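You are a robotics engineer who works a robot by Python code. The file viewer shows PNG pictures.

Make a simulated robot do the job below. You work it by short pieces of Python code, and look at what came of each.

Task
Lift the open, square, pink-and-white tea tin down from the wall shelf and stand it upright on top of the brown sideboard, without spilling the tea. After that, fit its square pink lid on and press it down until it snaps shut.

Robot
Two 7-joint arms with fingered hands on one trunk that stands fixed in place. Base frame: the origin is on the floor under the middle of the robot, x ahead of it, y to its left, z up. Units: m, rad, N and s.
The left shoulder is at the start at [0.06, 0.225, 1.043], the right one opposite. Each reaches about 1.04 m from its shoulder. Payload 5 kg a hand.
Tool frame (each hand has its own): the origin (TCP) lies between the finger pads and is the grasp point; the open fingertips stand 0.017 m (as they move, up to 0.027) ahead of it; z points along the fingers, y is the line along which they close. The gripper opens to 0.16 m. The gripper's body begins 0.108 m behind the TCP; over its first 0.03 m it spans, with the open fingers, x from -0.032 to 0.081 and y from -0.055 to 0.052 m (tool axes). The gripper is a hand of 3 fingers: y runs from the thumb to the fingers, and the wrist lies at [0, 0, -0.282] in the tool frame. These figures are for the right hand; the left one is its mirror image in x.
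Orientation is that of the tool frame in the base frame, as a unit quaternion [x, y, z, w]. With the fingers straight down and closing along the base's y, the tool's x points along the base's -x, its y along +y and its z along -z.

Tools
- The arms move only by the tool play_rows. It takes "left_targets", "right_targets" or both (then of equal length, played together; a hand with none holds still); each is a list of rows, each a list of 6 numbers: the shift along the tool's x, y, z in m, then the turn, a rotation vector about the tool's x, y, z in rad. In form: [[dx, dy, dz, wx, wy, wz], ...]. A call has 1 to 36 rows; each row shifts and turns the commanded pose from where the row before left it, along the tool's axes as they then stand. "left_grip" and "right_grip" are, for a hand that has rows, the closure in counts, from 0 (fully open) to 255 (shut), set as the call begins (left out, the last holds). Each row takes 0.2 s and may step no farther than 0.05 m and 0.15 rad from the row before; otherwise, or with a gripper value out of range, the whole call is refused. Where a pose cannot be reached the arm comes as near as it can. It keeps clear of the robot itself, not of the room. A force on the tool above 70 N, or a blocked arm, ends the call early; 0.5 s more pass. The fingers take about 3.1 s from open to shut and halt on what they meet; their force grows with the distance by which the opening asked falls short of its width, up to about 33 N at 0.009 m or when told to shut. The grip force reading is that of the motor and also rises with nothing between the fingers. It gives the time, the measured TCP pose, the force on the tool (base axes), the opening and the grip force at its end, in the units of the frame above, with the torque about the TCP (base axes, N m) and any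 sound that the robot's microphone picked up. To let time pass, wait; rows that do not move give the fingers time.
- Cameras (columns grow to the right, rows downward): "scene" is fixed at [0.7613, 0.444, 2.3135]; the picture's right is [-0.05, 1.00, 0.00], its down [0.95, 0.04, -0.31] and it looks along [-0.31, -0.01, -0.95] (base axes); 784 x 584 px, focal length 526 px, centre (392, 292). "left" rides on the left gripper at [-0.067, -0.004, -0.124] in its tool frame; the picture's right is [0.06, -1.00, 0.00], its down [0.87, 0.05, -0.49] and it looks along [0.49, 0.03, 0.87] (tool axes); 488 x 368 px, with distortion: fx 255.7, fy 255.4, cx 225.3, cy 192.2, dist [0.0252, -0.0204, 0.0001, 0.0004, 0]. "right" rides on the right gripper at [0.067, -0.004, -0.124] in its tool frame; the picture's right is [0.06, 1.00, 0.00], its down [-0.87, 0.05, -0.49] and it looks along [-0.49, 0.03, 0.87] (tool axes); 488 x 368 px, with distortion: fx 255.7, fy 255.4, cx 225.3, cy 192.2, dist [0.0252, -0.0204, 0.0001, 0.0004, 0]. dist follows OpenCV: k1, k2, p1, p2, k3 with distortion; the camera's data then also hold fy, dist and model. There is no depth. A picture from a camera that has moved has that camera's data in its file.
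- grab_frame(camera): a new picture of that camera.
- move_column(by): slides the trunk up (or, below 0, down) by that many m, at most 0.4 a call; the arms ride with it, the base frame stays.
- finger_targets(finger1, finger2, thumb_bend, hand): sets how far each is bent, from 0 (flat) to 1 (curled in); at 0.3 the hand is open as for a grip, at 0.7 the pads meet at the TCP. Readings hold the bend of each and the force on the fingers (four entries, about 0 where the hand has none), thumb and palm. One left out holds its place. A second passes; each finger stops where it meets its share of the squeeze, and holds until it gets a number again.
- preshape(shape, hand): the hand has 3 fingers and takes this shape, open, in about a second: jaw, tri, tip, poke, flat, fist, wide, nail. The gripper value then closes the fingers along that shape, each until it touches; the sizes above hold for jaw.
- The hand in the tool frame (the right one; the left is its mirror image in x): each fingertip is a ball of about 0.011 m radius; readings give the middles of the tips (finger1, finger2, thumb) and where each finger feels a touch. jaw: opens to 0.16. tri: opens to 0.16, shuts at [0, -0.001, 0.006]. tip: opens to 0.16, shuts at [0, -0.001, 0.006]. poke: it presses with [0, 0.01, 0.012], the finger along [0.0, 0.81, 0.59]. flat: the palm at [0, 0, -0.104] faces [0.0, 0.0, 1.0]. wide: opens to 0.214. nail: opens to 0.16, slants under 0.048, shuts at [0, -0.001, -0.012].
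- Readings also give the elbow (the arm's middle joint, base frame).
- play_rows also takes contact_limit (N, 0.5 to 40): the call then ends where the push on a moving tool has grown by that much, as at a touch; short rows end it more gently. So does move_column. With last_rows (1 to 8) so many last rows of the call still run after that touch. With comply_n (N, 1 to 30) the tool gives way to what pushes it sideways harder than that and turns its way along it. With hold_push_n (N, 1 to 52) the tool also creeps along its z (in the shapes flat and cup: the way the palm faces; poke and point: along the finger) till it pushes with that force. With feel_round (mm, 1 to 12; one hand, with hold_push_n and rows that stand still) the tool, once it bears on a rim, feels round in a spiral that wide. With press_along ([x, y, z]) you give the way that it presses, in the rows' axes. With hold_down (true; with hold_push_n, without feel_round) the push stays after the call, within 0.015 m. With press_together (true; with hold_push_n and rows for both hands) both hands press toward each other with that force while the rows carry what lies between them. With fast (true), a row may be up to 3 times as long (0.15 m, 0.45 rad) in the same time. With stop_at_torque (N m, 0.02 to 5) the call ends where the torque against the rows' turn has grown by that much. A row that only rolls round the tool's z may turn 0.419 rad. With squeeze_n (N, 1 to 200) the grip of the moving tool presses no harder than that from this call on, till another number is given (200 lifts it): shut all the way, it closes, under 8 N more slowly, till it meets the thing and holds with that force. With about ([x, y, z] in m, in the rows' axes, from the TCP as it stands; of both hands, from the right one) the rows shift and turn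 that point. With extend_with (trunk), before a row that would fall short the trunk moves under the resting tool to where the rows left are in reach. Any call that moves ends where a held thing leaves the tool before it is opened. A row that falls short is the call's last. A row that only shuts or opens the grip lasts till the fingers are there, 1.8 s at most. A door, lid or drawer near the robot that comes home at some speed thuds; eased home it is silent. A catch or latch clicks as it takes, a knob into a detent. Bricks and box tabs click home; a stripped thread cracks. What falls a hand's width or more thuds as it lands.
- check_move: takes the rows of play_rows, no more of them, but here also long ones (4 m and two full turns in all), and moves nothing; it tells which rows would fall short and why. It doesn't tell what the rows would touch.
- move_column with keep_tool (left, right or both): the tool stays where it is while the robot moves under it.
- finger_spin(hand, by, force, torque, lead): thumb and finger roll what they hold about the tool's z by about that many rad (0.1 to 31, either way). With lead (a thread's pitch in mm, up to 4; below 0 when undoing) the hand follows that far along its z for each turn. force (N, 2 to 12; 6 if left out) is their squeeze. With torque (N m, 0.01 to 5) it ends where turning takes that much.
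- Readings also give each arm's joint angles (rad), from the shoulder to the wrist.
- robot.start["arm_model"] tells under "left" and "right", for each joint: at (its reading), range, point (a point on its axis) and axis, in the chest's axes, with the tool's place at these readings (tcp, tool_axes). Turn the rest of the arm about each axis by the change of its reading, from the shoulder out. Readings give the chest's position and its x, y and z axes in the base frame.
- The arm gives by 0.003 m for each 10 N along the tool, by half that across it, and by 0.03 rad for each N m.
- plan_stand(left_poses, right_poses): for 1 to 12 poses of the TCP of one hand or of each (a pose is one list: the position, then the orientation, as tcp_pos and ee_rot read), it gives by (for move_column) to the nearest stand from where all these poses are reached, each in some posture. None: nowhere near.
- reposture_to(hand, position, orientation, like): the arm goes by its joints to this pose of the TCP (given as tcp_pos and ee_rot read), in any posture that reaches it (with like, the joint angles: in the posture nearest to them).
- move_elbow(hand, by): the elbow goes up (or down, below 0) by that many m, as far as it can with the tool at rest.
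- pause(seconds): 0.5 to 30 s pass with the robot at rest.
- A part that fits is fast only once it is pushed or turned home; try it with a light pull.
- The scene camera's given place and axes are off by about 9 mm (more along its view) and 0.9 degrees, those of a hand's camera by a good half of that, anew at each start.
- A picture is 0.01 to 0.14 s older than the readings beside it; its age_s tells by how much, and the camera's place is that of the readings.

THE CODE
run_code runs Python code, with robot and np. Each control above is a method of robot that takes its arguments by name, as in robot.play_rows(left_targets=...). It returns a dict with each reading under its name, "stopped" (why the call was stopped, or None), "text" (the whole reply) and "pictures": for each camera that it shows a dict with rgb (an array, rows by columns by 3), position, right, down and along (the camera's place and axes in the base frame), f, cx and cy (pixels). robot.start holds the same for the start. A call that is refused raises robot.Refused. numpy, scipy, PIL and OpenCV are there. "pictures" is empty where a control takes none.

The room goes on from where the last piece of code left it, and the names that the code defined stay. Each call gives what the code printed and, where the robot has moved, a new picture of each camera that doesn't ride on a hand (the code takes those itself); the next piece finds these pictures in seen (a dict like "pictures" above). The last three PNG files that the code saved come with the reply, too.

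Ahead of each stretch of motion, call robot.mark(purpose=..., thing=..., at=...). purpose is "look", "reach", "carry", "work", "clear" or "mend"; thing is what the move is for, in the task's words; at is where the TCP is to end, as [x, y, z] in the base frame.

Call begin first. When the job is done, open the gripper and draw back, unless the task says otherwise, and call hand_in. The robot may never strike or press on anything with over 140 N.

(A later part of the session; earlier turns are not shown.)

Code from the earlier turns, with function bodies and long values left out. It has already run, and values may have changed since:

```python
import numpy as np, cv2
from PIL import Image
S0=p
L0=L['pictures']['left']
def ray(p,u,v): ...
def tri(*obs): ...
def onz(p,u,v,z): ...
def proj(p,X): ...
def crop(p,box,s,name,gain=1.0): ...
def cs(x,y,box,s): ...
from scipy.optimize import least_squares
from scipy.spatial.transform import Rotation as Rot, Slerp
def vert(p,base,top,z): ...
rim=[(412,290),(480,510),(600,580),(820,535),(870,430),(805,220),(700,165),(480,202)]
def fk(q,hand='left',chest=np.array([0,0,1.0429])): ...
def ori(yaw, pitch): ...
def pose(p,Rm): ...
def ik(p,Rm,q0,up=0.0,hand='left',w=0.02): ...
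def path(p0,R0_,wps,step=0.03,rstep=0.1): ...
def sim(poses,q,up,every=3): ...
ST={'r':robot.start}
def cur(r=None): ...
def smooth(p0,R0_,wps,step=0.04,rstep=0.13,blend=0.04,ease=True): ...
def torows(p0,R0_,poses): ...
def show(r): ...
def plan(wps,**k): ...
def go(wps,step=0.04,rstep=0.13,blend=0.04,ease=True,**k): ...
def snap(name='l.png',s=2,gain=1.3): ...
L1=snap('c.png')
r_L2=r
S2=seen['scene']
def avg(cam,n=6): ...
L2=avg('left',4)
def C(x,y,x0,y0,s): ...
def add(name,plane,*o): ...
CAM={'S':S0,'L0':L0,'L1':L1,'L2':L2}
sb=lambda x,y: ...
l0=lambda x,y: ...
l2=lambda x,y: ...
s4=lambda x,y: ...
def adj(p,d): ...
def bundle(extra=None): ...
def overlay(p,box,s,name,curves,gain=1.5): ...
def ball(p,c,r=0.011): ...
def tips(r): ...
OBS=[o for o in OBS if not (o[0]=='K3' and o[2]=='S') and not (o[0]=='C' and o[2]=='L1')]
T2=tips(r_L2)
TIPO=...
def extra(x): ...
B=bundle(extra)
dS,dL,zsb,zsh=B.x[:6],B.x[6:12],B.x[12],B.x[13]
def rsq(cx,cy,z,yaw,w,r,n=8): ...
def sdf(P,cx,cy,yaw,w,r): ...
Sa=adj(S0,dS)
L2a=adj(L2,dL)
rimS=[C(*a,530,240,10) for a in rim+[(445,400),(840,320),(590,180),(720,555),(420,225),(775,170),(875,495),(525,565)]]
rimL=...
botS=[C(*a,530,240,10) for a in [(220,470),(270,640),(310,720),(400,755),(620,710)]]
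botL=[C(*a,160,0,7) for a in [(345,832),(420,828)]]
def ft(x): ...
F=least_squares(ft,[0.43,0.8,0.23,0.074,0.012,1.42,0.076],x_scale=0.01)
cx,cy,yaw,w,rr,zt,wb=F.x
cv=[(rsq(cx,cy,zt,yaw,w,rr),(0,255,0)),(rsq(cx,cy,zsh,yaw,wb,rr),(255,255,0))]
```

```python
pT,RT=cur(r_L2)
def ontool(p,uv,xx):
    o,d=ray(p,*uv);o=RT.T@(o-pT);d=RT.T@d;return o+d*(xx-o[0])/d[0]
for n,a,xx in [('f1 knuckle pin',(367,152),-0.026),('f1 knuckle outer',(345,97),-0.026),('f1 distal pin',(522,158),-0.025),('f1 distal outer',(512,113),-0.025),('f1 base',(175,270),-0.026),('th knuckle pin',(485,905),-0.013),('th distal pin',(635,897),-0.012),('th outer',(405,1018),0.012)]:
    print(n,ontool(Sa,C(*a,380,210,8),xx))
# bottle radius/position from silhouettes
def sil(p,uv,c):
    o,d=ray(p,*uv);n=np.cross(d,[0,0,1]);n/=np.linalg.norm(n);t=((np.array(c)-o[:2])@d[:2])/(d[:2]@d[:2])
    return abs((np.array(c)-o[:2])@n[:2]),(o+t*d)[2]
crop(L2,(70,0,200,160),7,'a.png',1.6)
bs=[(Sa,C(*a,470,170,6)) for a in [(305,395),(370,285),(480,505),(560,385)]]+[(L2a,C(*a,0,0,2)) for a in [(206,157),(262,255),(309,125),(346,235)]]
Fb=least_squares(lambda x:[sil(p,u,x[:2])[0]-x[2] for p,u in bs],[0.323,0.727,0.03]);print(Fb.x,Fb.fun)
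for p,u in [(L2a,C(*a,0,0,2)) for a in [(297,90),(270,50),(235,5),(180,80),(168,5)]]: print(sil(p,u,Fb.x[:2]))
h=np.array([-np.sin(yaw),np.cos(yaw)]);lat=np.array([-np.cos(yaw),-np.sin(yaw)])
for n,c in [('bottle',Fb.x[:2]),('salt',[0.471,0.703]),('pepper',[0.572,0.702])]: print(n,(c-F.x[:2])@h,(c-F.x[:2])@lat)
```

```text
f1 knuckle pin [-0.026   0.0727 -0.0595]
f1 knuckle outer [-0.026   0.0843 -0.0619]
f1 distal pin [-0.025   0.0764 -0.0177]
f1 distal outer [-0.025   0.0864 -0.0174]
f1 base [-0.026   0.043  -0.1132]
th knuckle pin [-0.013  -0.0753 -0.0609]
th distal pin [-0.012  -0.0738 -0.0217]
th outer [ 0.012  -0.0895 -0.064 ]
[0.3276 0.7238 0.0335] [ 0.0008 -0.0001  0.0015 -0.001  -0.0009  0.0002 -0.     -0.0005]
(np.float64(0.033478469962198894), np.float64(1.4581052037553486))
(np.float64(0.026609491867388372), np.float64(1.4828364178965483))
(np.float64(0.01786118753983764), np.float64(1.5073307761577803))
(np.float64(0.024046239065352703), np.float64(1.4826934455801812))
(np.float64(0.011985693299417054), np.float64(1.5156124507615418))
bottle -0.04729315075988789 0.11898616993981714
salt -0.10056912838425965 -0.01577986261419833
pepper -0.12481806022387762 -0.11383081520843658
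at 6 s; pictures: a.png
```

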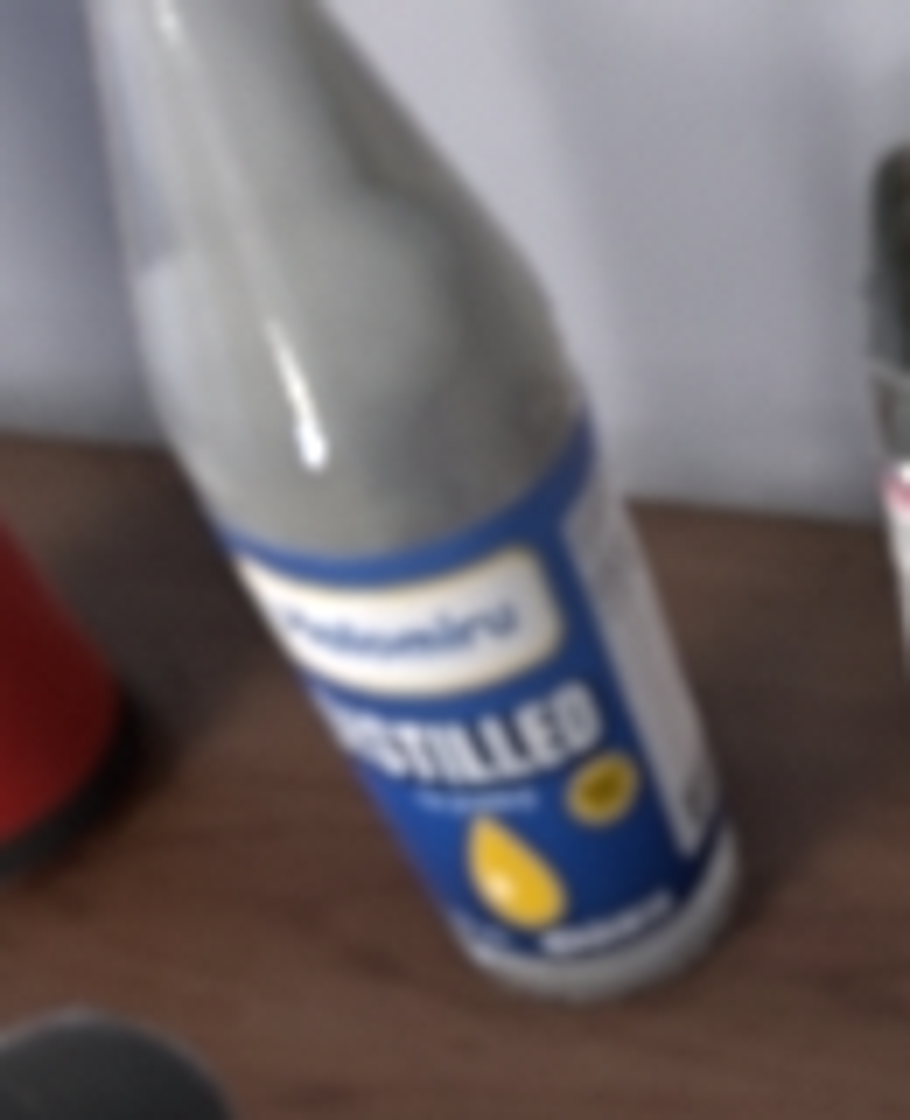

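```python
hv=np.r_[h,0];lv=np.r_[lat,0]
Rg=ori(90+np.degrees(yaw),42)
g=np.array([cx,cy,zt-0.035])-0.004*hv
pre=g-0.115*Rg[:,2]-0.005*lv
print(g,pre)
robot.mark(purpose='reach',thing='tea tin',at=list(map(float,g)))
r=go([(pre,Rg)],step=0.035,left_grip=96)
L3=avg('left',3);r_L3=r;L3a=adj(L3,dL)
overlay(L3a,(0,0,488,368),3,'a.png',cv+[(ball(L3a,t),(0,255,255)) for t in tips(r)])
```

```text
[0.4334 0.7933 1.4043] [0.458  0.7113 1.4812]
8 rows
t 8.5 stopped None tcp [0.4602 0.712  1.4825] z [-0.1667  0.7243 -0.669 ] y [-0.974  -0.2264 -0.0025]
   left_wrist_force [1.6, -0.8, 0.6]
   left_moment [0.02, 0.0, 0.02]
   left_gripper_width 0.0987
   left_grip_force 0.0
   left_finger forces [0.1, 0.1, 0.0, 0.0, 0.1, 0.1]
   left_fingertips [[-0.0151, 0.0602, 0.0069], [0.0157, 0.06, 0.0062], [-0.0003, -0.0618, 0.0047]]
   left_joint angles [-0.223, 0.318, -0.733, 0.932, -1.492, 1.859, 2.199]
   left_elbow [0.2144, 0.3448, 1.5504]
   trunk travel left (down, up) [-0.586, 0.004]
   ["left joints allow a turn about the tool's z of: [5.061, -0.698]"]
at 8 s; pictures: scene, a.png
```

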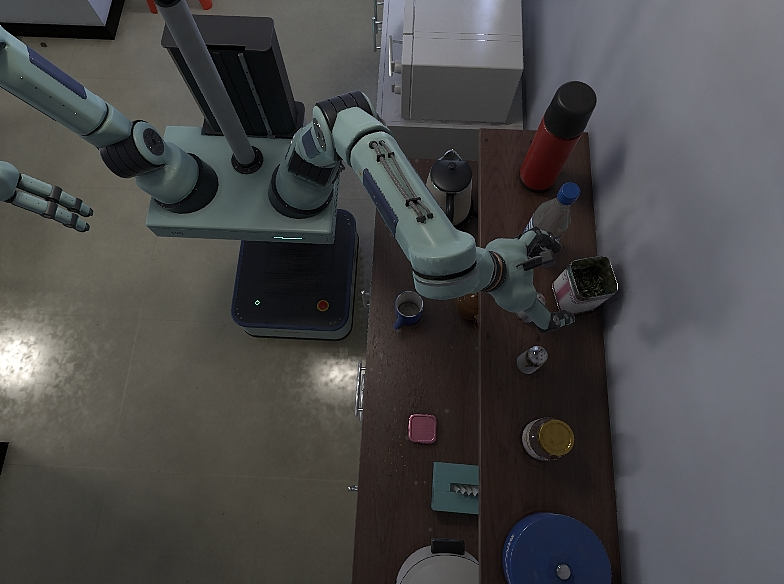

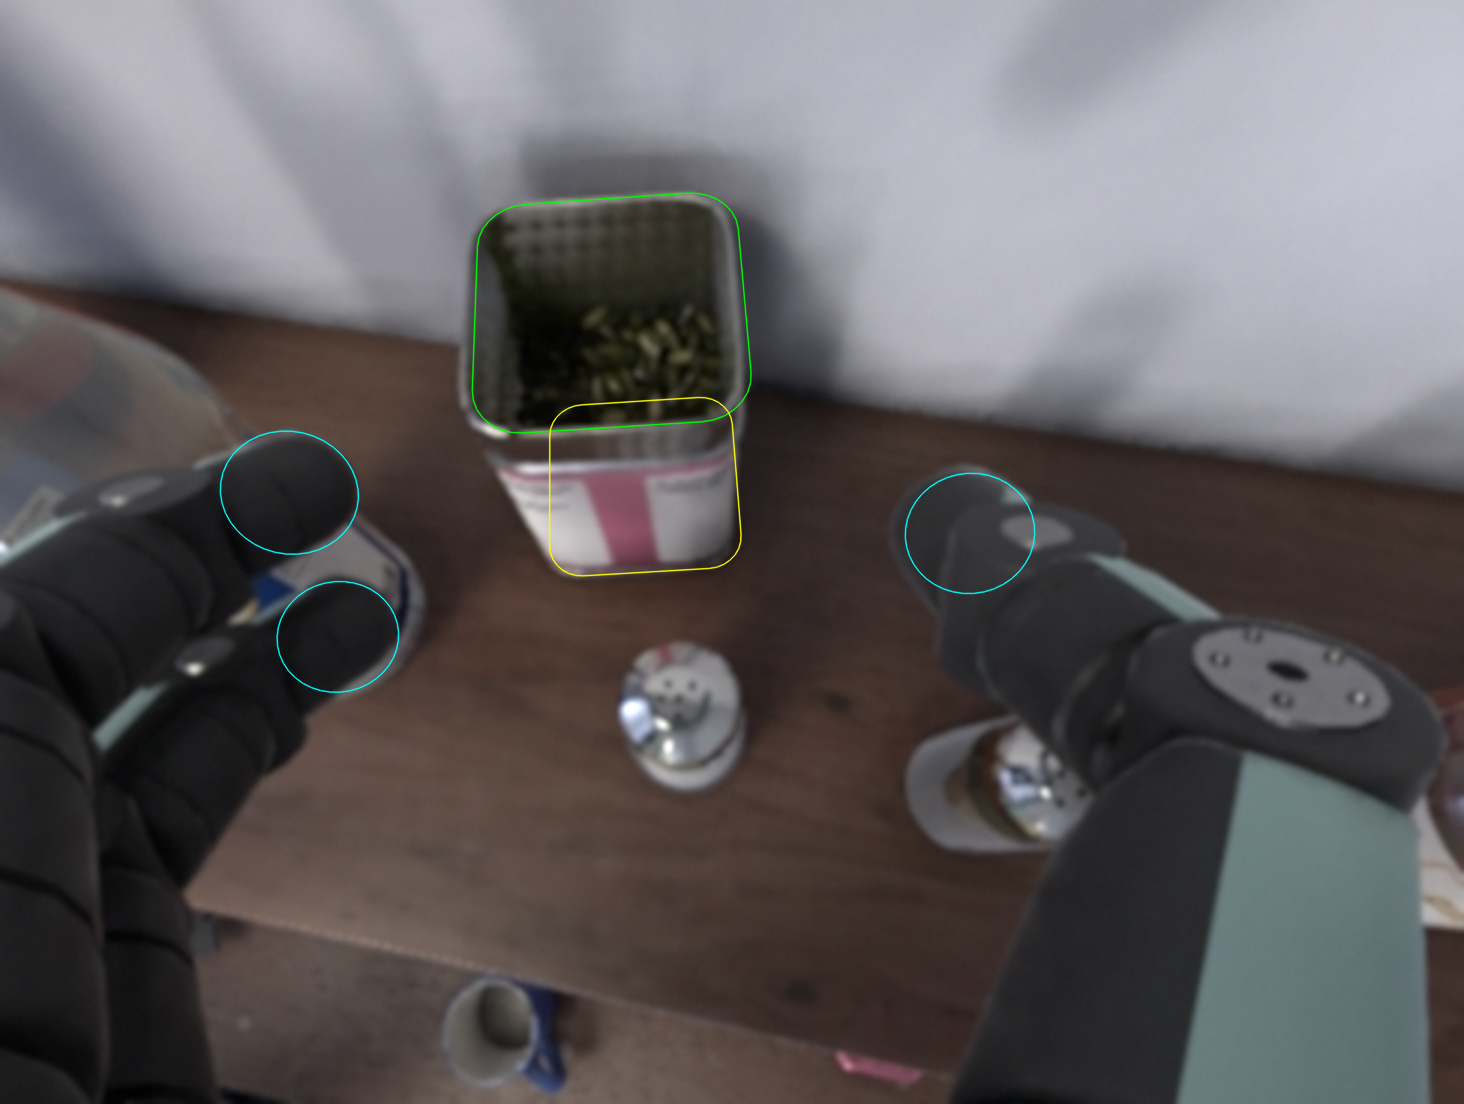

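```python
rim3=[C(*a,0,0,3) for a in [(470,260),(465,320),(462,385),(540,434),(620,429),(690,423),(746,370),(741,300),(735,235),(680,194),(600,200),(530,205)]]
F3=least_squares(lambda x:[sdf(onz(L3a,*u,zt),x[0],x[1],x[2],x[3],rr) for u in rim3],[cx,cy,yaw,w],x_scale=0.01);print(F3.x,np.degrees(F3.x[2]),F3.fun.round(4))
g=np.array([F3.x[0],F3.x[1],zt-0.035])-0.004*hv
print(g)
r=go([(g-0.003*lv,Rg)],step=0.025)
L4=avg('left',3);r_L4=r;L4a=adj(L4,dL)
cv=[(rsq(*F3.x[:2],zt,F3.x[2],F3.x[3],rr),(0,255,0))]
overlay(L4a,(0,0,488,368),3,'a.png',cv+[(ball(L4a,t),(0,255,255)) for t in tips(r)])
crop(robot.grab_frame(camera='scene')['pictures']['scene'],(490,170,640,390),6,'b.png',1.8)
```

```text
[0.431  0.7963 0.2308 0.0737] 13.226373864279983 [-0.0002  0.0005  0.0006 -0.0001 -0.0002 -0.0006  0.0002  0.0004  0.0003
 -0.0001 -0.0003 -0.0005]
[0.4319 0.7925 1.4043]
7 rows
t 10.3 stopped None tcp [0.435  0.7915 1.4011] z [-0.1667  0.7243 -0.669 ] y [-0.974  -0.2264 -0.0025]
   left_wrist_force [0.3, -0.7, 0.3]
   left_moment [-0.03, 0.0, -0.03]
   left_gripper_width 0.0987
   left_grip_force 0.1
   left_finger forces [0.0, 0.0, 0.0, 0.0, 0.1, 0.0]
   left_fingertips [[-0.0151, 0.0602, 0.0069], [0.0157, 0.06, 0.0062], [-0.0003, -0.0618, 0.0047]]
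   left_joint angles [-0.031, 0.283, -0.696, 1.122, -1.337, 1.525, 2.402]
   left_elbow [0.2042, 0.3734, 1.5428]
   trunk travel left (down, up) [-0.586, 0.004]
   ["left joints allow a turn about the tool's z of: [5.411, -0.524]"]
at 10 s; pictures: scene, a.png, b.png
```

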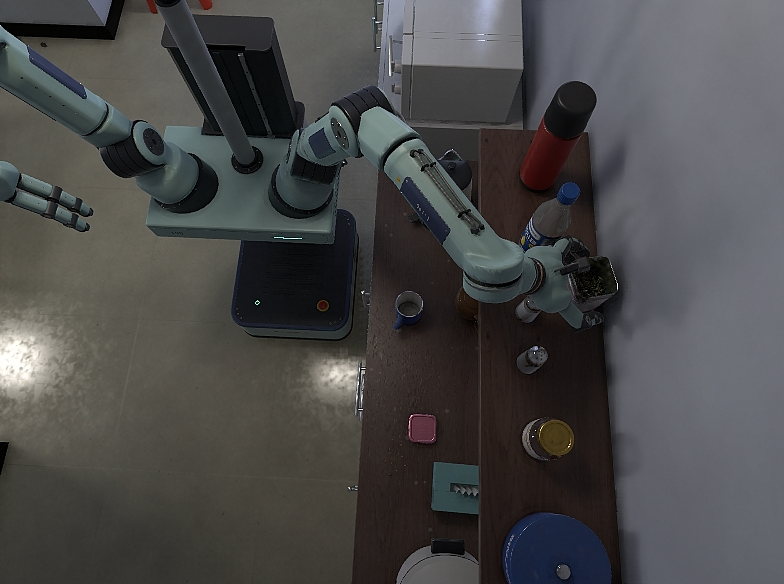

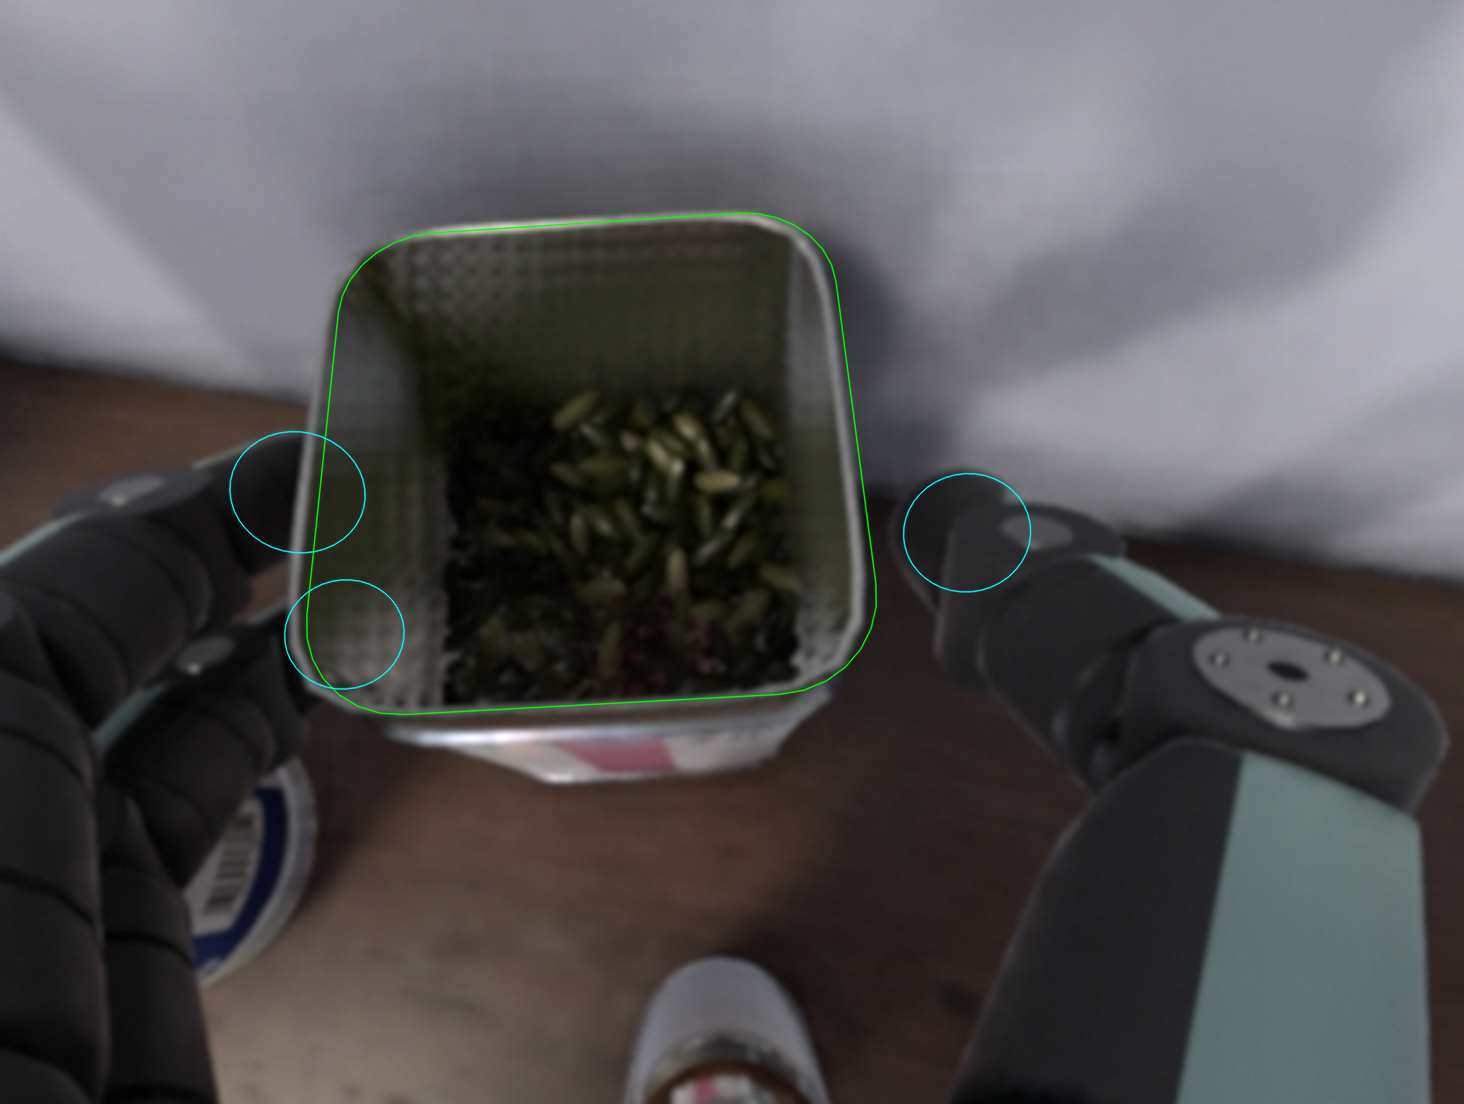

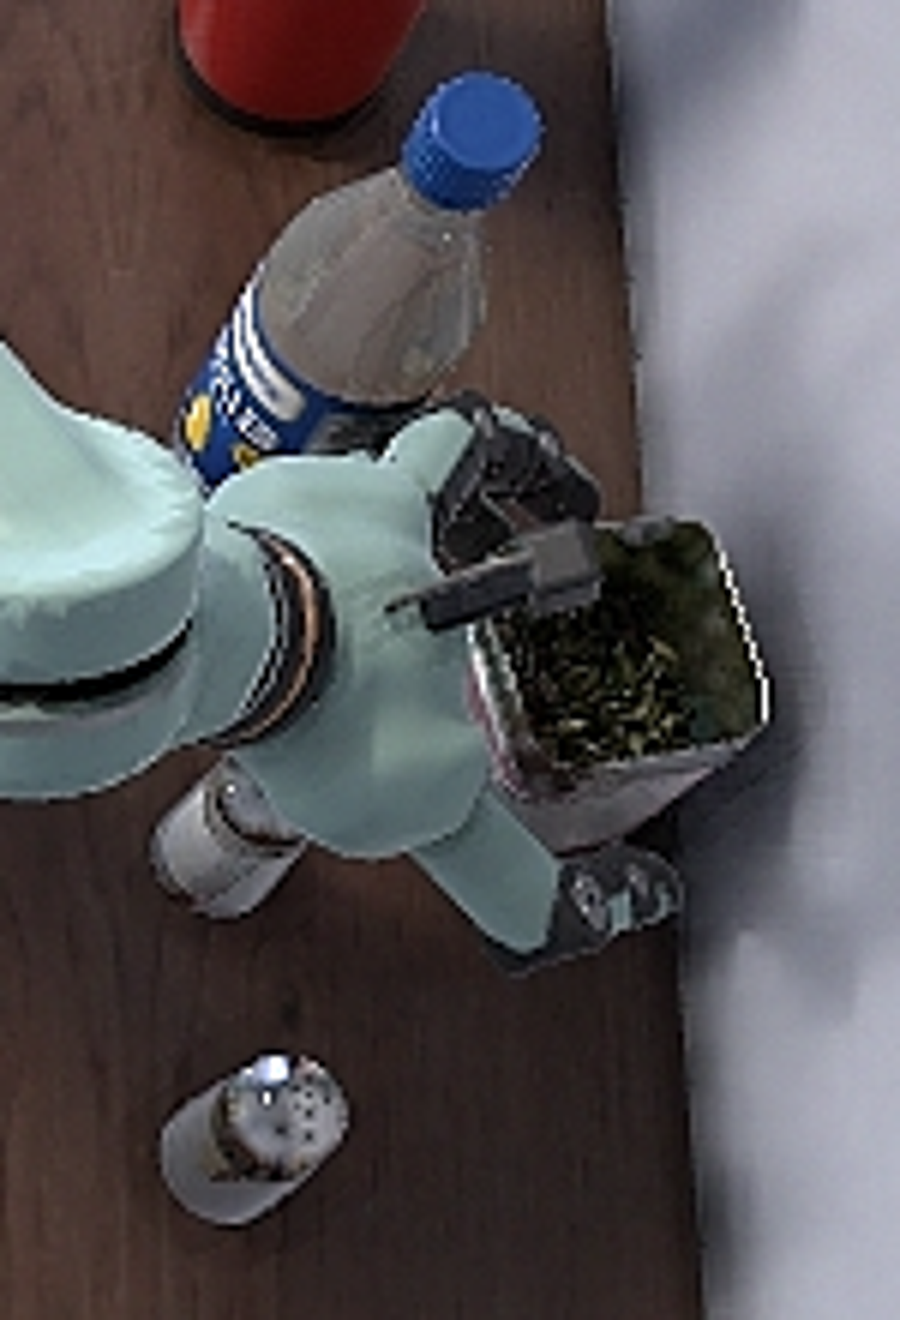

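```python
r=robot.play_rows(left_targets=[[0,0.002,0,0,0,0],[0,0.002,0,0,0,0]]+[[0]*6]*4,left_grip=255,squeeze_n=18);show(r)
L5=avg('left',3);r_L5=r;L5a=adj(L5,dL)
overlay(L5a,(0,0,488,368),3,'a.png',cv+[(ball(L5a,t),(0,255,255)) for t in tips(r)])
```

```text
t 12.0 stopped None tcp [0.431  0.7904 1.4022] z [-0.1651  0.7259 -0.6677] y [-0.9744 -0.2247 -0.0034]
   left_wrist_force [0.6, -0.5, -1.2]
   left_moment [0.0, 0.02, 0.01]
   left_gripper_width 0.069
   left_grip_force 17.8
   left_finger forces [3.7, 4.0, 0.0, 0.0, 7.5, 0.0]
   left_fingertips [[-0.0152, 0.0435, 0.0061], [0.0157, 0.0438, 0.0059], [0.0006, -0.049, 0.0043]]
   left_joint angles [-0.038, 0.271, -0.698, 1.138, -1.346, 1.522, 2.407]
   left_elbow [0.1965, 0.3706, 1.5491]
   trunk travel left (down, up) [-0.586, 0.004]
   ["left joints allow a turn about the tool's z of: [5.411, -0.524]"]
at 12 s; pictures: scene, a.png
```

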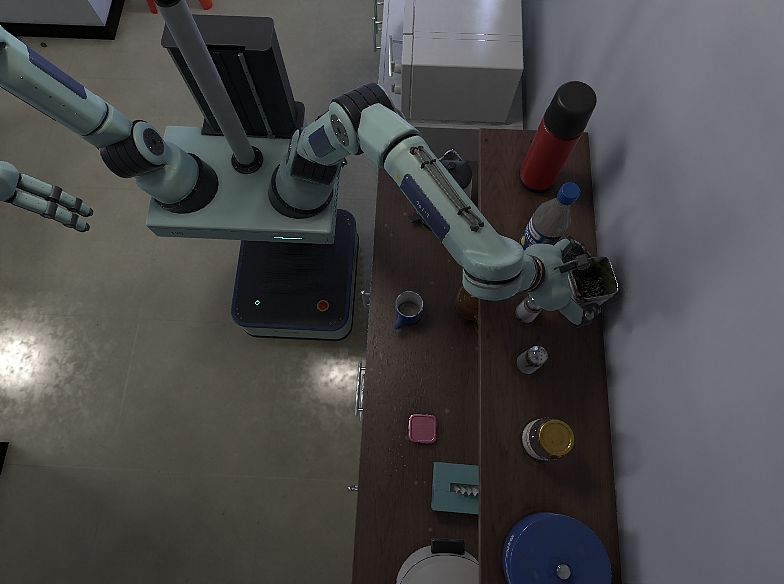

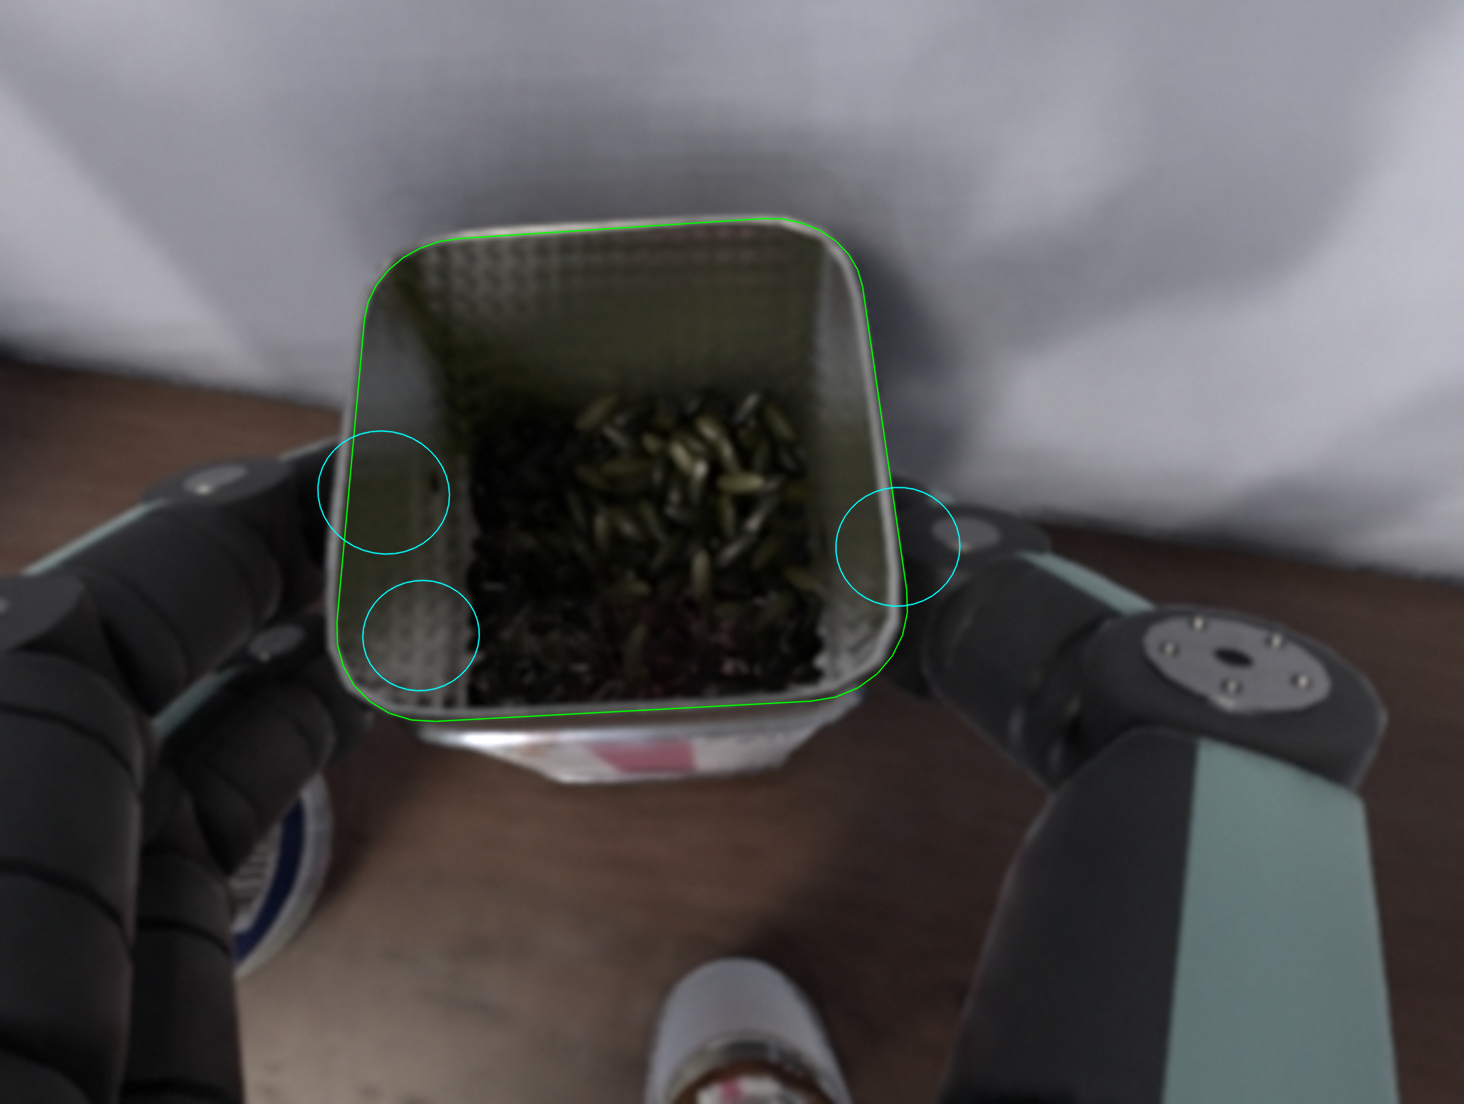

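```python
print('mug',tri((Sa,409.3,303.8),(adj(L0,dL),119.5,159.5),(L2a,*l2(218,655))))
print('lid',tri((Sa,*sb(495,530)),(L2a,*l2(933,692))))
print('edge',onz(Sa,379,158,zsb),onz(Sa,353,582,zsb))
print('box',tri((Sa,*sb(565,733)),(L2a,*l2(1150,668))))
print('teapot',onz(L2a,*l2(275,270),zsb+0.06),'bottle2',onz(L2a,*l2(920,320),zsb),'kettle',tri((Sa,451.7,166),(adj(L0,dL),98,310)))
pG,RG=cur();qG=np.array(ST['r']['left_joint angles'])
def Rz(a): return Rot.from_euler('z',a,degrees=True).as_matrix()
for Y in [90,45,0]:
  for up in [0.155]:
    print('yaw',Y,'up',up)
    Rp=Rz(Y-103.2)@RG
    q=sim(path(pG,RG,[(pG+[0,0,0.11]-0.02*hv,RG),([0.51,0.49,1.5],RG),([0.53,0.49,1.15],Rp),([0.53,0.49,0.865],Rp),([0.5,0.47,1.0],Rp),([0.675,0.535,0.95],ori(Y if Y!=45 else 0,90)),([0.675,0.535,0.80],ori(Y if Y!=45 else 0,90)),([0.53,0.49,0.92],ori(Y,90))],step=0.04),qG,up,every=5)
```

```text
mug (array([0.3302, 0.4777, 0.8836]), [0.0021871597203132597, 0.0010951103426528896, 0.001424300907267202])
lid (array([0.6704, 0.5274, 0.8068]), [0.0004930345868597939, 0.0004930345868596449])
edge [-0.2007  0.364   0.7897] [1.0668 0.3578 0.7897]
box (array([0.7597, 0.5562, 0.8535]), [0.0024798363442959217, 0.002479836344295917])
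teapot [0.3006 0.6679 0.8497] bottle2 [0.6527 0.718  0.7897] kettle (array([-0.0353,  0.5831,  1.0261]), [0.00018365486619914515, 0.00018365486619905728])
yaw 90 up 0.155
0 [0.433 0.784 1.439] [-0.05  0.29 -0.71  1.02 -1.36  1.62  2.29] 0.0 0.0 elb [0.2  0.37 1.55] d 0.697
5 [0.464 0.666 1.508] [-0.36  0.32 -0.78  0.92 -1.59  1.99  2.15] 0.0 0.0 elb [0.21 0.33 1.56] d 0.711
10 [0.51 0.49 1.5 ] [-0.69  0.43 -0.83  1.   -1.76  2.31  2.2 ] 0.0 0.0 elb [0.22 0.25 1.57] d 0.7
15 [0.521 0.49  1.306] [-0.58  0.29 -0.61  1.66 -1.57  1.76  2.95] 0.0 0.0 elb [0.19 0.29 1.57] d 0.568
20 [0.53  0.49  1.114] [-0.89  0.99 -1.42  1.97 -0.49  0.67  3.  ] 0.0 0.0 elb [0.3  0.07 1.48] d 0.483
25 [0.53  0.49  0.936] [-0.7   1.37 -1.28  1.99  0.02  0.34  3.  ] 0.0 0.0 elb [0.39 0.04 1.34] d 0.478
30 [0.508 0.475 0.966] [-0.79  1.35 -1.33  2.08  0.09  0.35  2.91] 0.0 0.0 elb [0.36 0.01 1.36] d 0.45
35 [0.578 0.499 0.978] [-0.5   0.97 -1.16  1.77 -0.    0.63  2.57] 0.0 0.0 elb [0.38 0.17 1.44] d 0.538
40 [0.675 0.535 0.95 ] [ 0.07  0.99 -0.8   1.07  0.03  1.28  2.11] 0.0 0.0 elb [0.41 0.34 1.37] d 0.69
45 [0.646 0.526 0.824] [ 0.13  1.1  -0.72  1.21  0.18  0.96  2.15] 0.0 0.0 elb [0.42 0.35 1.32] d 0.665
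49 [0.53 0.49 0.92] [-0.09  0.74 -0.83  1.77  0.16  0.76  2.14] 0.0 0.0 elb [0.35 0.32 1.46] d 0.54
yaw 45 up 0.155
0 [0.433 0.784 1.439] [-0.05  0.29 -0.71  1.02 -1.36  1.62  2.29] 0.0 0.0 elb [0.2  0.37 1.55] d 0.697
5 [0.464 0.666 1.508] [-0.36  0.32 -0.78  0.92 -1.59  1.99  2.15] 0.0 0.0 elb [0.21 0.33 1.56] d 0.711
10 [0.51 0.49 1.5 ] [-0.69  0.43 -0.83  1.   -1.76  2.31  2.2 ] 0.0 0.0 elb [0.22 0.25 1.57] d 0.7
15 [0.519 0.49  1.341] [-0.72  0.08 -0.62  1.8  -1.66  1.63  2.81] 0.0 0.0 elb [0.12 0.34 1.58] d 0.53
19 [0.526 0.49  1.214] [-0.65 -0.   -0.71  2.16 -1.68  1.05  3.  ] 0.0047 0.056 elb [0.1  0.36 1.57] d 0.428
20 [0.528 0.49  1.182] [-0.41  0.01 -0.54  2.2  -1.67  0.89  3.  ] 0.0074 0.092 elb [0.1  0.37 1.57] d 0.415
25 [0.53  0.49  1.007] [ 1.36  0.9   1.3   2.42 -2.86  1.75  3.  ] 0.0 0.0 elb [0.16 0.6  1.32] d 0.342
26 [0.53  0.49  0.972] [ 1.34  0.94  1.24  2.39 -2.86  1.72  3.  ] 0.0033 0.048 elb [0.17 0.6  1.3 ] d 0.353
27 [0.53  0.49  0.936] [ 1.33  0.98  1.18  2.35 -2.86  1.68  3.  ] 0.0064 0.095 elb [0.18 0.6  1.28] d 0.366
28 [0.53  0.49  0.901] [ 1.31  1.03  1.12  2.31 -2.86  1.63  3.  ] 0.0091 0.14 elb [0.18 0.6  1.27] d 0.38
29 [0.53  0.49  0.865] [ 1.29  1.08  1.06  2.25 -2.86  1.59  3.  ] 0.0116 0.182 elb [0.19 0.6  1.25] d 0.397
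30 [0.522 0.485 0.899] [ 1.32  1.03  1.12  2.32 -2.86  1.65  3.  ] 0.0099 0.15 elb [0.18 0.6  1.26] d 0.374
31 [0.515 0.48  0.932] [ 1.34  0.99  1.19  2.39 -2.86  1.71  3.  ] 0.0078 0.114 elb [0.17 0.6  1.28] d 0.352
32 [0.508 0.475 0.966] [ 1.36  0.95  1.25  2.45 -2.86  1.77  3.  ] 0.0053 0.074 elb [0.17 0.6  1.3 ] d 0.332
33 [0.5  0.47 1.  ] [ 1.38  0.91  1.33  2.51 -2.86  1.83  3.  ] 0.0023 0.031 elb [0.16 0.6  1.32] d 0.313
35 [0.529 0.481 0.992] [ 1.42  0.95  1.38  2.37 -2.68  1.64  2.8 ] 0.0 0.0 elb [0.15 0.6  1.3 ] d 0.358
40 [0.602 0.508 0.971] [ 1.28  1.01  1.38  1.86 -2.14  1.49  2.04] 0.0 0.0 elb [0.19 0.6  1.28] d 0.515
45 [0.675 0.535 0.95 ] [ 0.89  1.12  1.14  1.07 -1.88  1.78  1.11] 0.0 0.0 elb [0.32 0.53 1.26] d 0.69
50 [0.657 0.529 0.815] [ 0.97  1.31  1.13  1.14 -1.96  1.59  1.34] 0.0 0.0 elb [0.31 0.54 1.18] d 0.678
55 [0.566 0.501 0.89 ] [ 1.21  1.15  1.28  1.62 -2.    1.68  2.02] 0.0 0.0 elb [0.23 0.59 1.23] d 0.577
57 [0.53 0.49 0.92] [ 1.3   1.11  1.37  1.77 -2.    1.73  2.26] 0.0 0.0 elb [0.2  0.6  1.24] d 0.54
yaw 0 up 0.155
0 [0.433 0.784 1.439] [-0.05  0.29 -0.71  1.02 -1.36  1.62  2.29] 0.0 0.0 elb [0.2  0.37 1.55] d 0.697
5 [0.464 0.666 1.508] [-0.36  0.32 -0.78  0.92 -1.59  1.99  2.15] 0.0 0.0 elb [0.21 0.33 1.56] d 0.711
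10 [0.51 0.49 1.5 ] [-0.69  0.43 -0.83  1.   -1.76  2.31  2.2 ] 0.0 0.0 elb [0.22 0.25 1.57] d 0.7
15 [0.515 0.49  1.408] [-0.79  0.05 -0.63  1.65 -1.72  1.79  2.59] 0.0 0.0 elb [0.11 0.34 1.58] d 0.57
20 [0.521 0.49  1.316] [-0.82 -0.22 -0.69  2.06 -1.72  1.29  2.67] 0.0 0.0 elb [0.04 0.42 1.55] d 0.457
25 [0.526 0.49  1.224] [-0.89 -0.43 -0.97  2.27 -1.76  0.77  2.52] 0.0 0.0 elb [-0.01  0.48  1.5 ] d 0.393
30 [0.53  0.49  1.114] [-1.13 -0.68 -1.41  2.28 -1.79  0.51  2.14] 0.0 0.0 elb [-0.01  0.56  1.41] d 0.387
35 [0.53  0.49  0.936] [-1.33 -1.11 -1.79  2.31 -2.55  0.71  2.33] 0.0 0.0 elb [0.01 0.62 1.23] d 0.38
40 [0.508 0.475 0.966] [-1.26 -1.06 -1.71  2.4  -2.52  0.74  2.35] 0.0 0.0 elb [-0.01  0.62  1.26] d 0.349
45 [0.578 0.499 0.978] [-1.66 -0.86 -1.82  1.99 -1.8   0.96  1.85] 0.0 0.0 elb [0.13 0.6  1.33] d 0.479
50 [0.675 0.535 0.95 ] [-2.25 -1.13 -1.99  1.07 -1.89  1.78  1.1 ] 0.0001 0.0 elb [0.32 0.53 1.26] d 0.69
55 [0.646 0.526 0.824] [-2.14 -1.28 -2.    1.21 -1.97  1.6   1.27] 0.0 0.0 elb [0.3  0.55 1.18] d 0.665
59 [0.53 0.49 0.92] [-1.86 -1.06 -1.83  1.77 -1.92  1.65  1.5 ] 0.0 0.0 elb [0.2  0.6  1.26] d 0.54
at 12 s; pictures: none, as the robot has not moved
```

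```python
Rp=Rz(90-np.degrees(np.arctan2(RG[1,2],RG[0,2])))@RG
W=[(pG+[0,0,0.03]-0.004*hv,RG),(pG+[0,0,0.115]-0.022*hv,RG),(pG+[0,0,0.115]-0.16*hv,RG),([0.51,0.505,1.50],Rp),([0.52,0.485,1.43],Rp),([0.52,0.485,1.32],Rp)]
ps=smooth(pG,RG,W,step=0.03,blend=0.02)
q=sim(ps,qG,0.155,every=2)
rows=torows(pG,RG,ps);print(len(rows));print(robot.check_move(left_targets=rows)['text'])
q=sim(path(np.array([0.52,0.485,0.92]),Rp,[([0.52,0.485,0.865],Rp),([0.52,0.45,0.96],ori(90,55)),([0.67,0.527,0.95],ori(90,90)),([0.67,0.527,0.80],ori(90,90)),([0.64,0.515,0.93],ori(90,90)),([0.52,0.485,0.94],ori(90,90)),([0.52,0.485,0.90],ori(90,90))],step=0.04),q,-0.245,every=2)
for p,Rm in ps[:14]:
    d=p-pG;print('h',round(d@hv,3),'dz',round(d[2],3))
```

```text
0 [0.431 0.789 1.412] [-0.04  0.27 -0.7   1.12 -1.35  1.54  2.38] 0.0 0.0 elb [0.2  0.37 1.55] d 0.682
2 [0.433 0.781 1.459] [-0.05  0.3  -0.71  0.94 -1.35  1.67  2.22] 0.0 0.0 elb [0.21 0.37 1.54] d 0.708
4 [0.437 0.766 1.511] [-0.03  0.38 -0.74  0.69 -1.36  1.85  1.99] 0.0 0.0 elb [0.24 0.37 1.53] d 0.737
6 [0.449 0.715 1.517] [-0.21  0.34 -0.77  0.79 -1.48  1.93  2.05] 0.0 0.0 elb [0.22 0.34 1.55] d 0.727
8 [0.462 0.659 1.517] [-0.39  0.32 -0.8   0.89 -1.6   2.02  2.11] 0.0 0.0 elb [0.21 0.32 1.56] d 0.715
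10 [0.478 0.604 1.513] [-0.54  0.29 -0.79  1.01 -1.69  2.08  2.18] 0.0 0.0 elb [0.2  0.31 1.57] d 0.699
12 [0.496 0.549 1.506] [-0.67  0.26 -0.75  1.12 -1.75  2.1   2.24] 0.0 0.0 elb [0.18 0.3  1.58] d 0.681
14 [0.511 0.503 1.489] [-0.75  0.24 -0.71  1.23 -1.76  2.1   2.32] 0.0 0.0 elb [0.17 0.29 1.58] d 0.662
16 [0.519 0.487 1.435] [-0.73  0.23 -0.66  1.4  -1.71  2.01  2.52] 0.0 0.0 elb [0.17 0.3  1.58] d 0.628
18 [0.52  0.485 1.378] [-0.69  0.22 -0.63  1.57 -1.66  1.88  2.72] 0.0 0.0 elb [0.17 0.3  1.58] d 0.591
20 [0.52  0.485 1.33 ] [-0.65  0.23 -0.61  1.68 -1.61  1.76  2.88] 0.0 0.0 elb [0.17 0.3  1.58] d 0.562
21 [0.52  0.485 1.32 ] [-0.64  0.23 -0.61  1.7  -1.61  1.74  2.91] 0.0 0.0 elb [0.17 0.3  1.58] d 0.557
22
every row is in reach
left fingertips at the last pose, as now bent (base frame): [[0.477, 0.499, 1.329], [0.477, 0.479, 1.307], [0.569, 0.489, 1.319]]
0 [0.52  0.485 0.893] [-0.61  0.25 -0.6   1.76 -1.58  1.67  2.99] 0.0 0.0 elb [0.18 0.3  1.18] d 0.542
2 [0.52  0.473 0.897] [-1.07  0.44 -1.28  1.72 -1.14  1.41  2.85] 0.0 0.0 elb [0.18 0.22 1.18] d 0.553
4 [0.52 0.45 0.96] [-1.09  0.39 -1.28  1.49 -1.09  1.67  2.56] 0.0 0.0 elb [0.17 0.23 1.19] d 0.608
6 [0.563 0.472 0.957] [-0.74  0.47 -1.14  1.22 -0.87  1.76  2.3 ] 0.0 0.0 elb [0.23 0.25 1.16] d 0.664
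8 [0.606 0.494 0.954] [-0.38  0.59 -1.02  0.84 -0.72  2.02  1.98] 0.0 0.0 elb [0.3  0.28 1.12] d 0.721
10 [0.649 0.516 0.951] [ 0.06  0.81 -0.93  0.21 -0.75  2.62  1.55] 0.0078 0.048 elb [0.36 0.36 1.03] d 0.759
11 [0.67  0.527 0.95 ] [ 0.11  0.8  -0.85  0.21 -0.64  2.52  1.64] 0.019 0.119 elb [0.36 0.37 1.02] d 0.759
12 [0.67  0.527 0.912] [ 0.14  0.84 -0.83  0.21 -0.64  2.52  1.64] 0.0112 0.07 elb [0.37 0.38 1.01] d 0.759
13 [0.67  0.527 0.875] [ 0.17  0.89 -0.81  0.21 -0.63  2.51  1.65] 0.004 0.025 elb [0.38 0.38 0.99] d 0.759
14 [0.67  0.527 0.838] [ 0.1   0.84 -0.79  0.46 -0.51  2.22  1.82] 0.0001 0.0 elb [0.37 0.36 1.01] d 0.753
16 [0.663 0.524 0.832] [ 0.04  0.78 -0.79  0.61 -0.47  2.09  1.88] 0.0 0.0 elb [0.36 0.35 1.03] d 0.743
18 [0.648 0.518 0.898] [ 0.12  0.83 -0.84  0.28 -0.69  2.56  1.59] 0.0003 0.002 elb [0.37 0.37 1.01] d 0.759
19 [0.64  0.515 0.93 ] [ 0.12  0.81 -0.87  0.21 -0.78  2.71  1.47] 0.0042 0.025 elb [0.36 0.38 1.02] d 0.759
20 [0.61  0.508 0.932] [-0.06  0.66 -0.89  0.58 -0.66  2.37  1.69] 0.0001 0.0 elb [0.33 0.34 1.08] d 0.746
22 [0.55  0.492 0.938] [-0.32  0.43 -0.94  1.01 -0.65  2.07  1.91] 0.0 0.0 elb [0.25 0.32 1.14] d 0.699
24 [0.52  0.485 0.9  ] [-0.44  0.31 -0.95  1.28 -0.64  1.84  2.09] 0.0 0.0 elb [0.2  0.32 1.16] d 0.653
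h -0.001 dz 0.009
h -0.004 dz 0.028
h -0.01 dz 0.057
h -0.016 dz 0.085
h -0.025 dz 0.109
h -0.049 dz 0.115
h -0.078 dz 0.115
h -0.106 dz 0.115
h -0.135 dz 0.115
h -0.164 dz 0.114
h -0.193 dz 0.111
h -0.221 dz 0.107
h -0.249 dz 0.104
h -0.278 dz 0.1
at 12 s; pictures: scene
```

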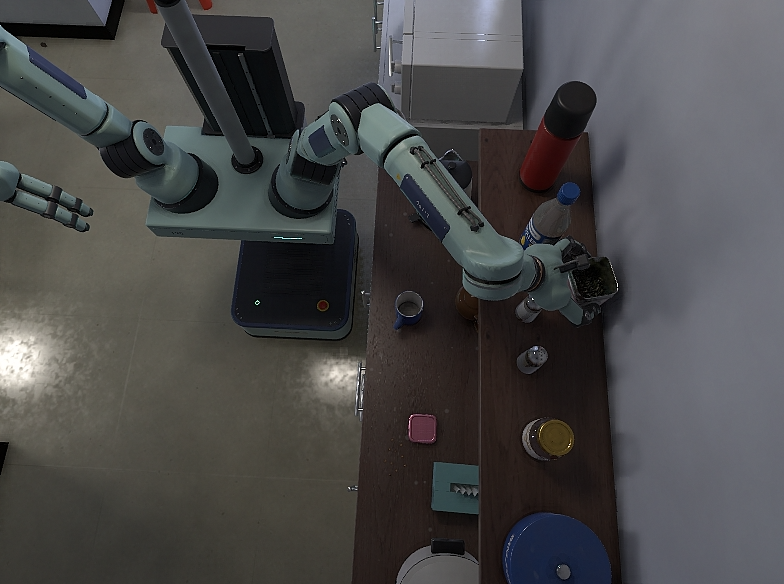

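```python
robot.mark(purpose='carry',thing='tea tin',at=[0.52,0.485,0.865])
r=go([(pG+[0,0,0.03]-0.004*hv,RG),(pG+[0,0,0.113]-0.022*hv,RG)],step=0.025)
L6=avg('left',3);r_L6=r;L6a=adj(L6,dL)
def carry(P,r0,r1):
    p0,R0_=cur(r0);p1,R1=cur(r1);return (np.array(P)-p0)@R0_@R1.T+p1
overlay(L6a,(0,0,488,368),2,'a.png',[(carry(cv[0][0],r_L5,r),(0,255,0))])
```

```text
7 rows
t 14.5 stopped None tcp [0.436  0.7704 1.5167] z [-0.1708  0.7227 -0.6697] y [-0.9724 -0.2334 -0.004 ]
   left_wrist_force [-0.2, 0.4, -2.3]
   left_moment [0.02, 0.01, -0.02]
   left_gripper_width 0.0675
   left_grip_force 18.4
   left_finger forces [8.7, 8.8, 0.0, 0.0, 17.5, 0.1]
   left_fingertips [[-0.0156, 0.0426, 0.0065], [0.0151, 0.0433, 0.0059], [-0.0006, -0.0469, 0.005]]
   left_joint angles [0.016, 0.417, -0.754, 0.592, -1.323, 1.895, 1.92]
   left_elbow [0.2471, 0.3747, 1.5193]
   trunk travel left (down, up) [-0.586, 0.004]
   ["left joints allow a turn about the tool's z of: [4.887, -1.047]"]
at 15 s; pictures: scene, a.png
```

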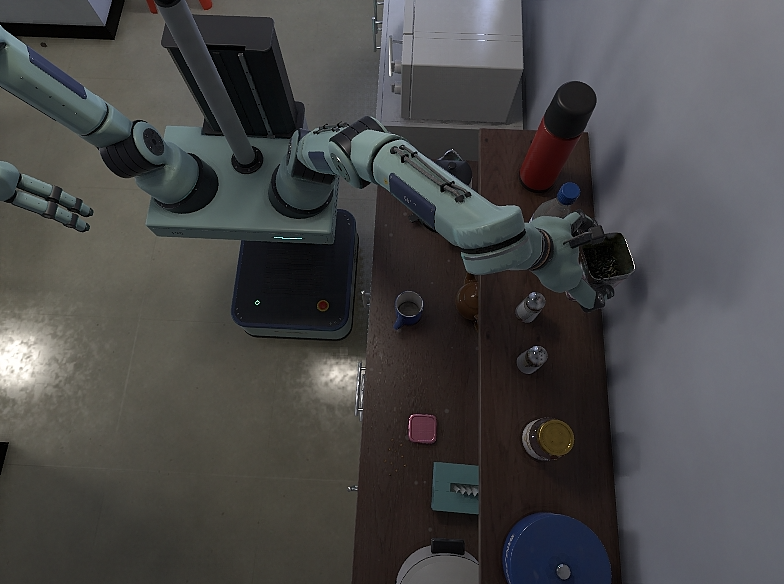

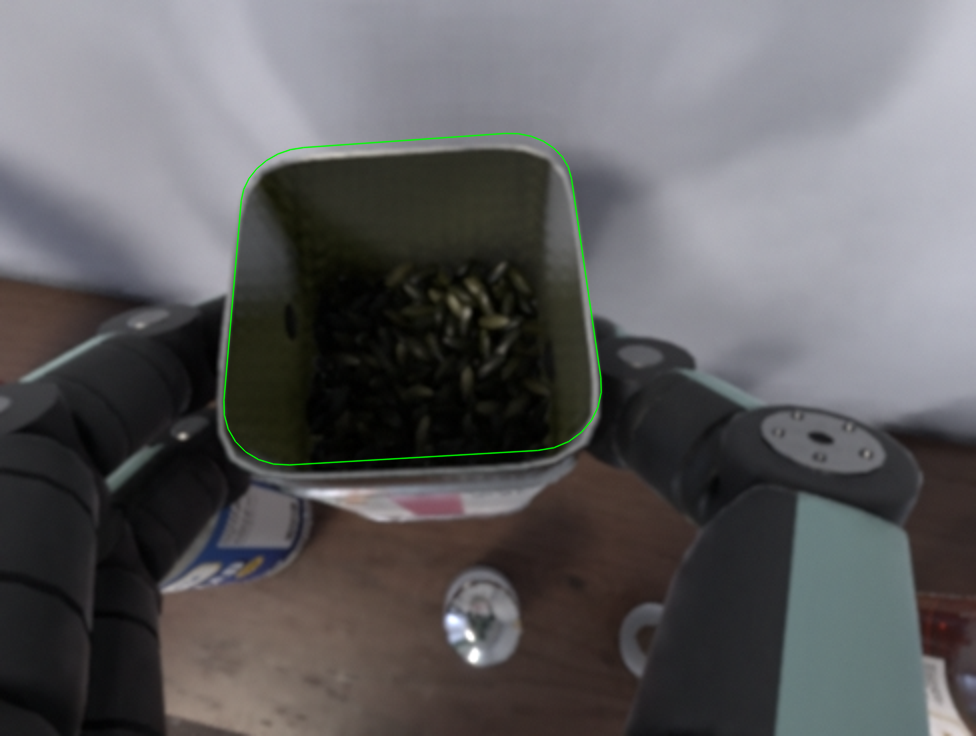

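```python
W=[(pG+[0,0,0.115]-0.16*hv,RG),([0.51,0.505,1.50],Rp),([0.52,0.485,1.43],Rp),([0.52,0.485,1.19],Rp)]
print(robot.check_move(left_targets=plan(W,step=0.033,blend=0.03))['text'])
W[-1]=([0.52,0.485,1.25],Rp)
r=go(W,step=0.033,blend=0.03)
L7=avg('left',3);r_L7=r;L7a=adj(L7,dL)
overlay(L7a,(0,0,488,368),2,'a.png',[(carry(cv[0][0],r_L5,r),(0,255,0))])
```

```text
every row is in reach
left fingertips at the last pose, as now bent (base frame): [[0.475, 0.497, 1.196], [0.475, 0.477, 1.174], [0.565, 0.487, 1.186]]
19 rows
t 20.6 stopped None tcp [0.5191 0.4807 1.2526] z [ 0.0033  0.7408 -0.6717] y [-1.      0.0004 -0.0045]
   left_wrist_force [0.4, -0.3, -2.1]
   left_moment [-0.02, 0.06, 0.01]
   left_gripper_width 0.0674
   left_grip_force 18.0
   left_finger forces [8.6, 8.6, 0.0, 0.0, 17.4, 0.0]
   left_fingertips [[-0.0156, 0.0426, 0.0065], [0.0151, 0.0433, 0.0059], [-0.0006, -0.0469, 0.005]]
   left_joint angles [-1.058, 0.564, -1.342, 1.838, -1.061, 1.203, 2.997]
   left_elbow [0.2046, 0.1744, 1.5709]
   trunk travel left (down, up) [-0.586, 0.004]
   ["left joints allow a turn about the tool's z of: [6.109, -1.745]"]
at 21 s; pictures: scene, a.png
```

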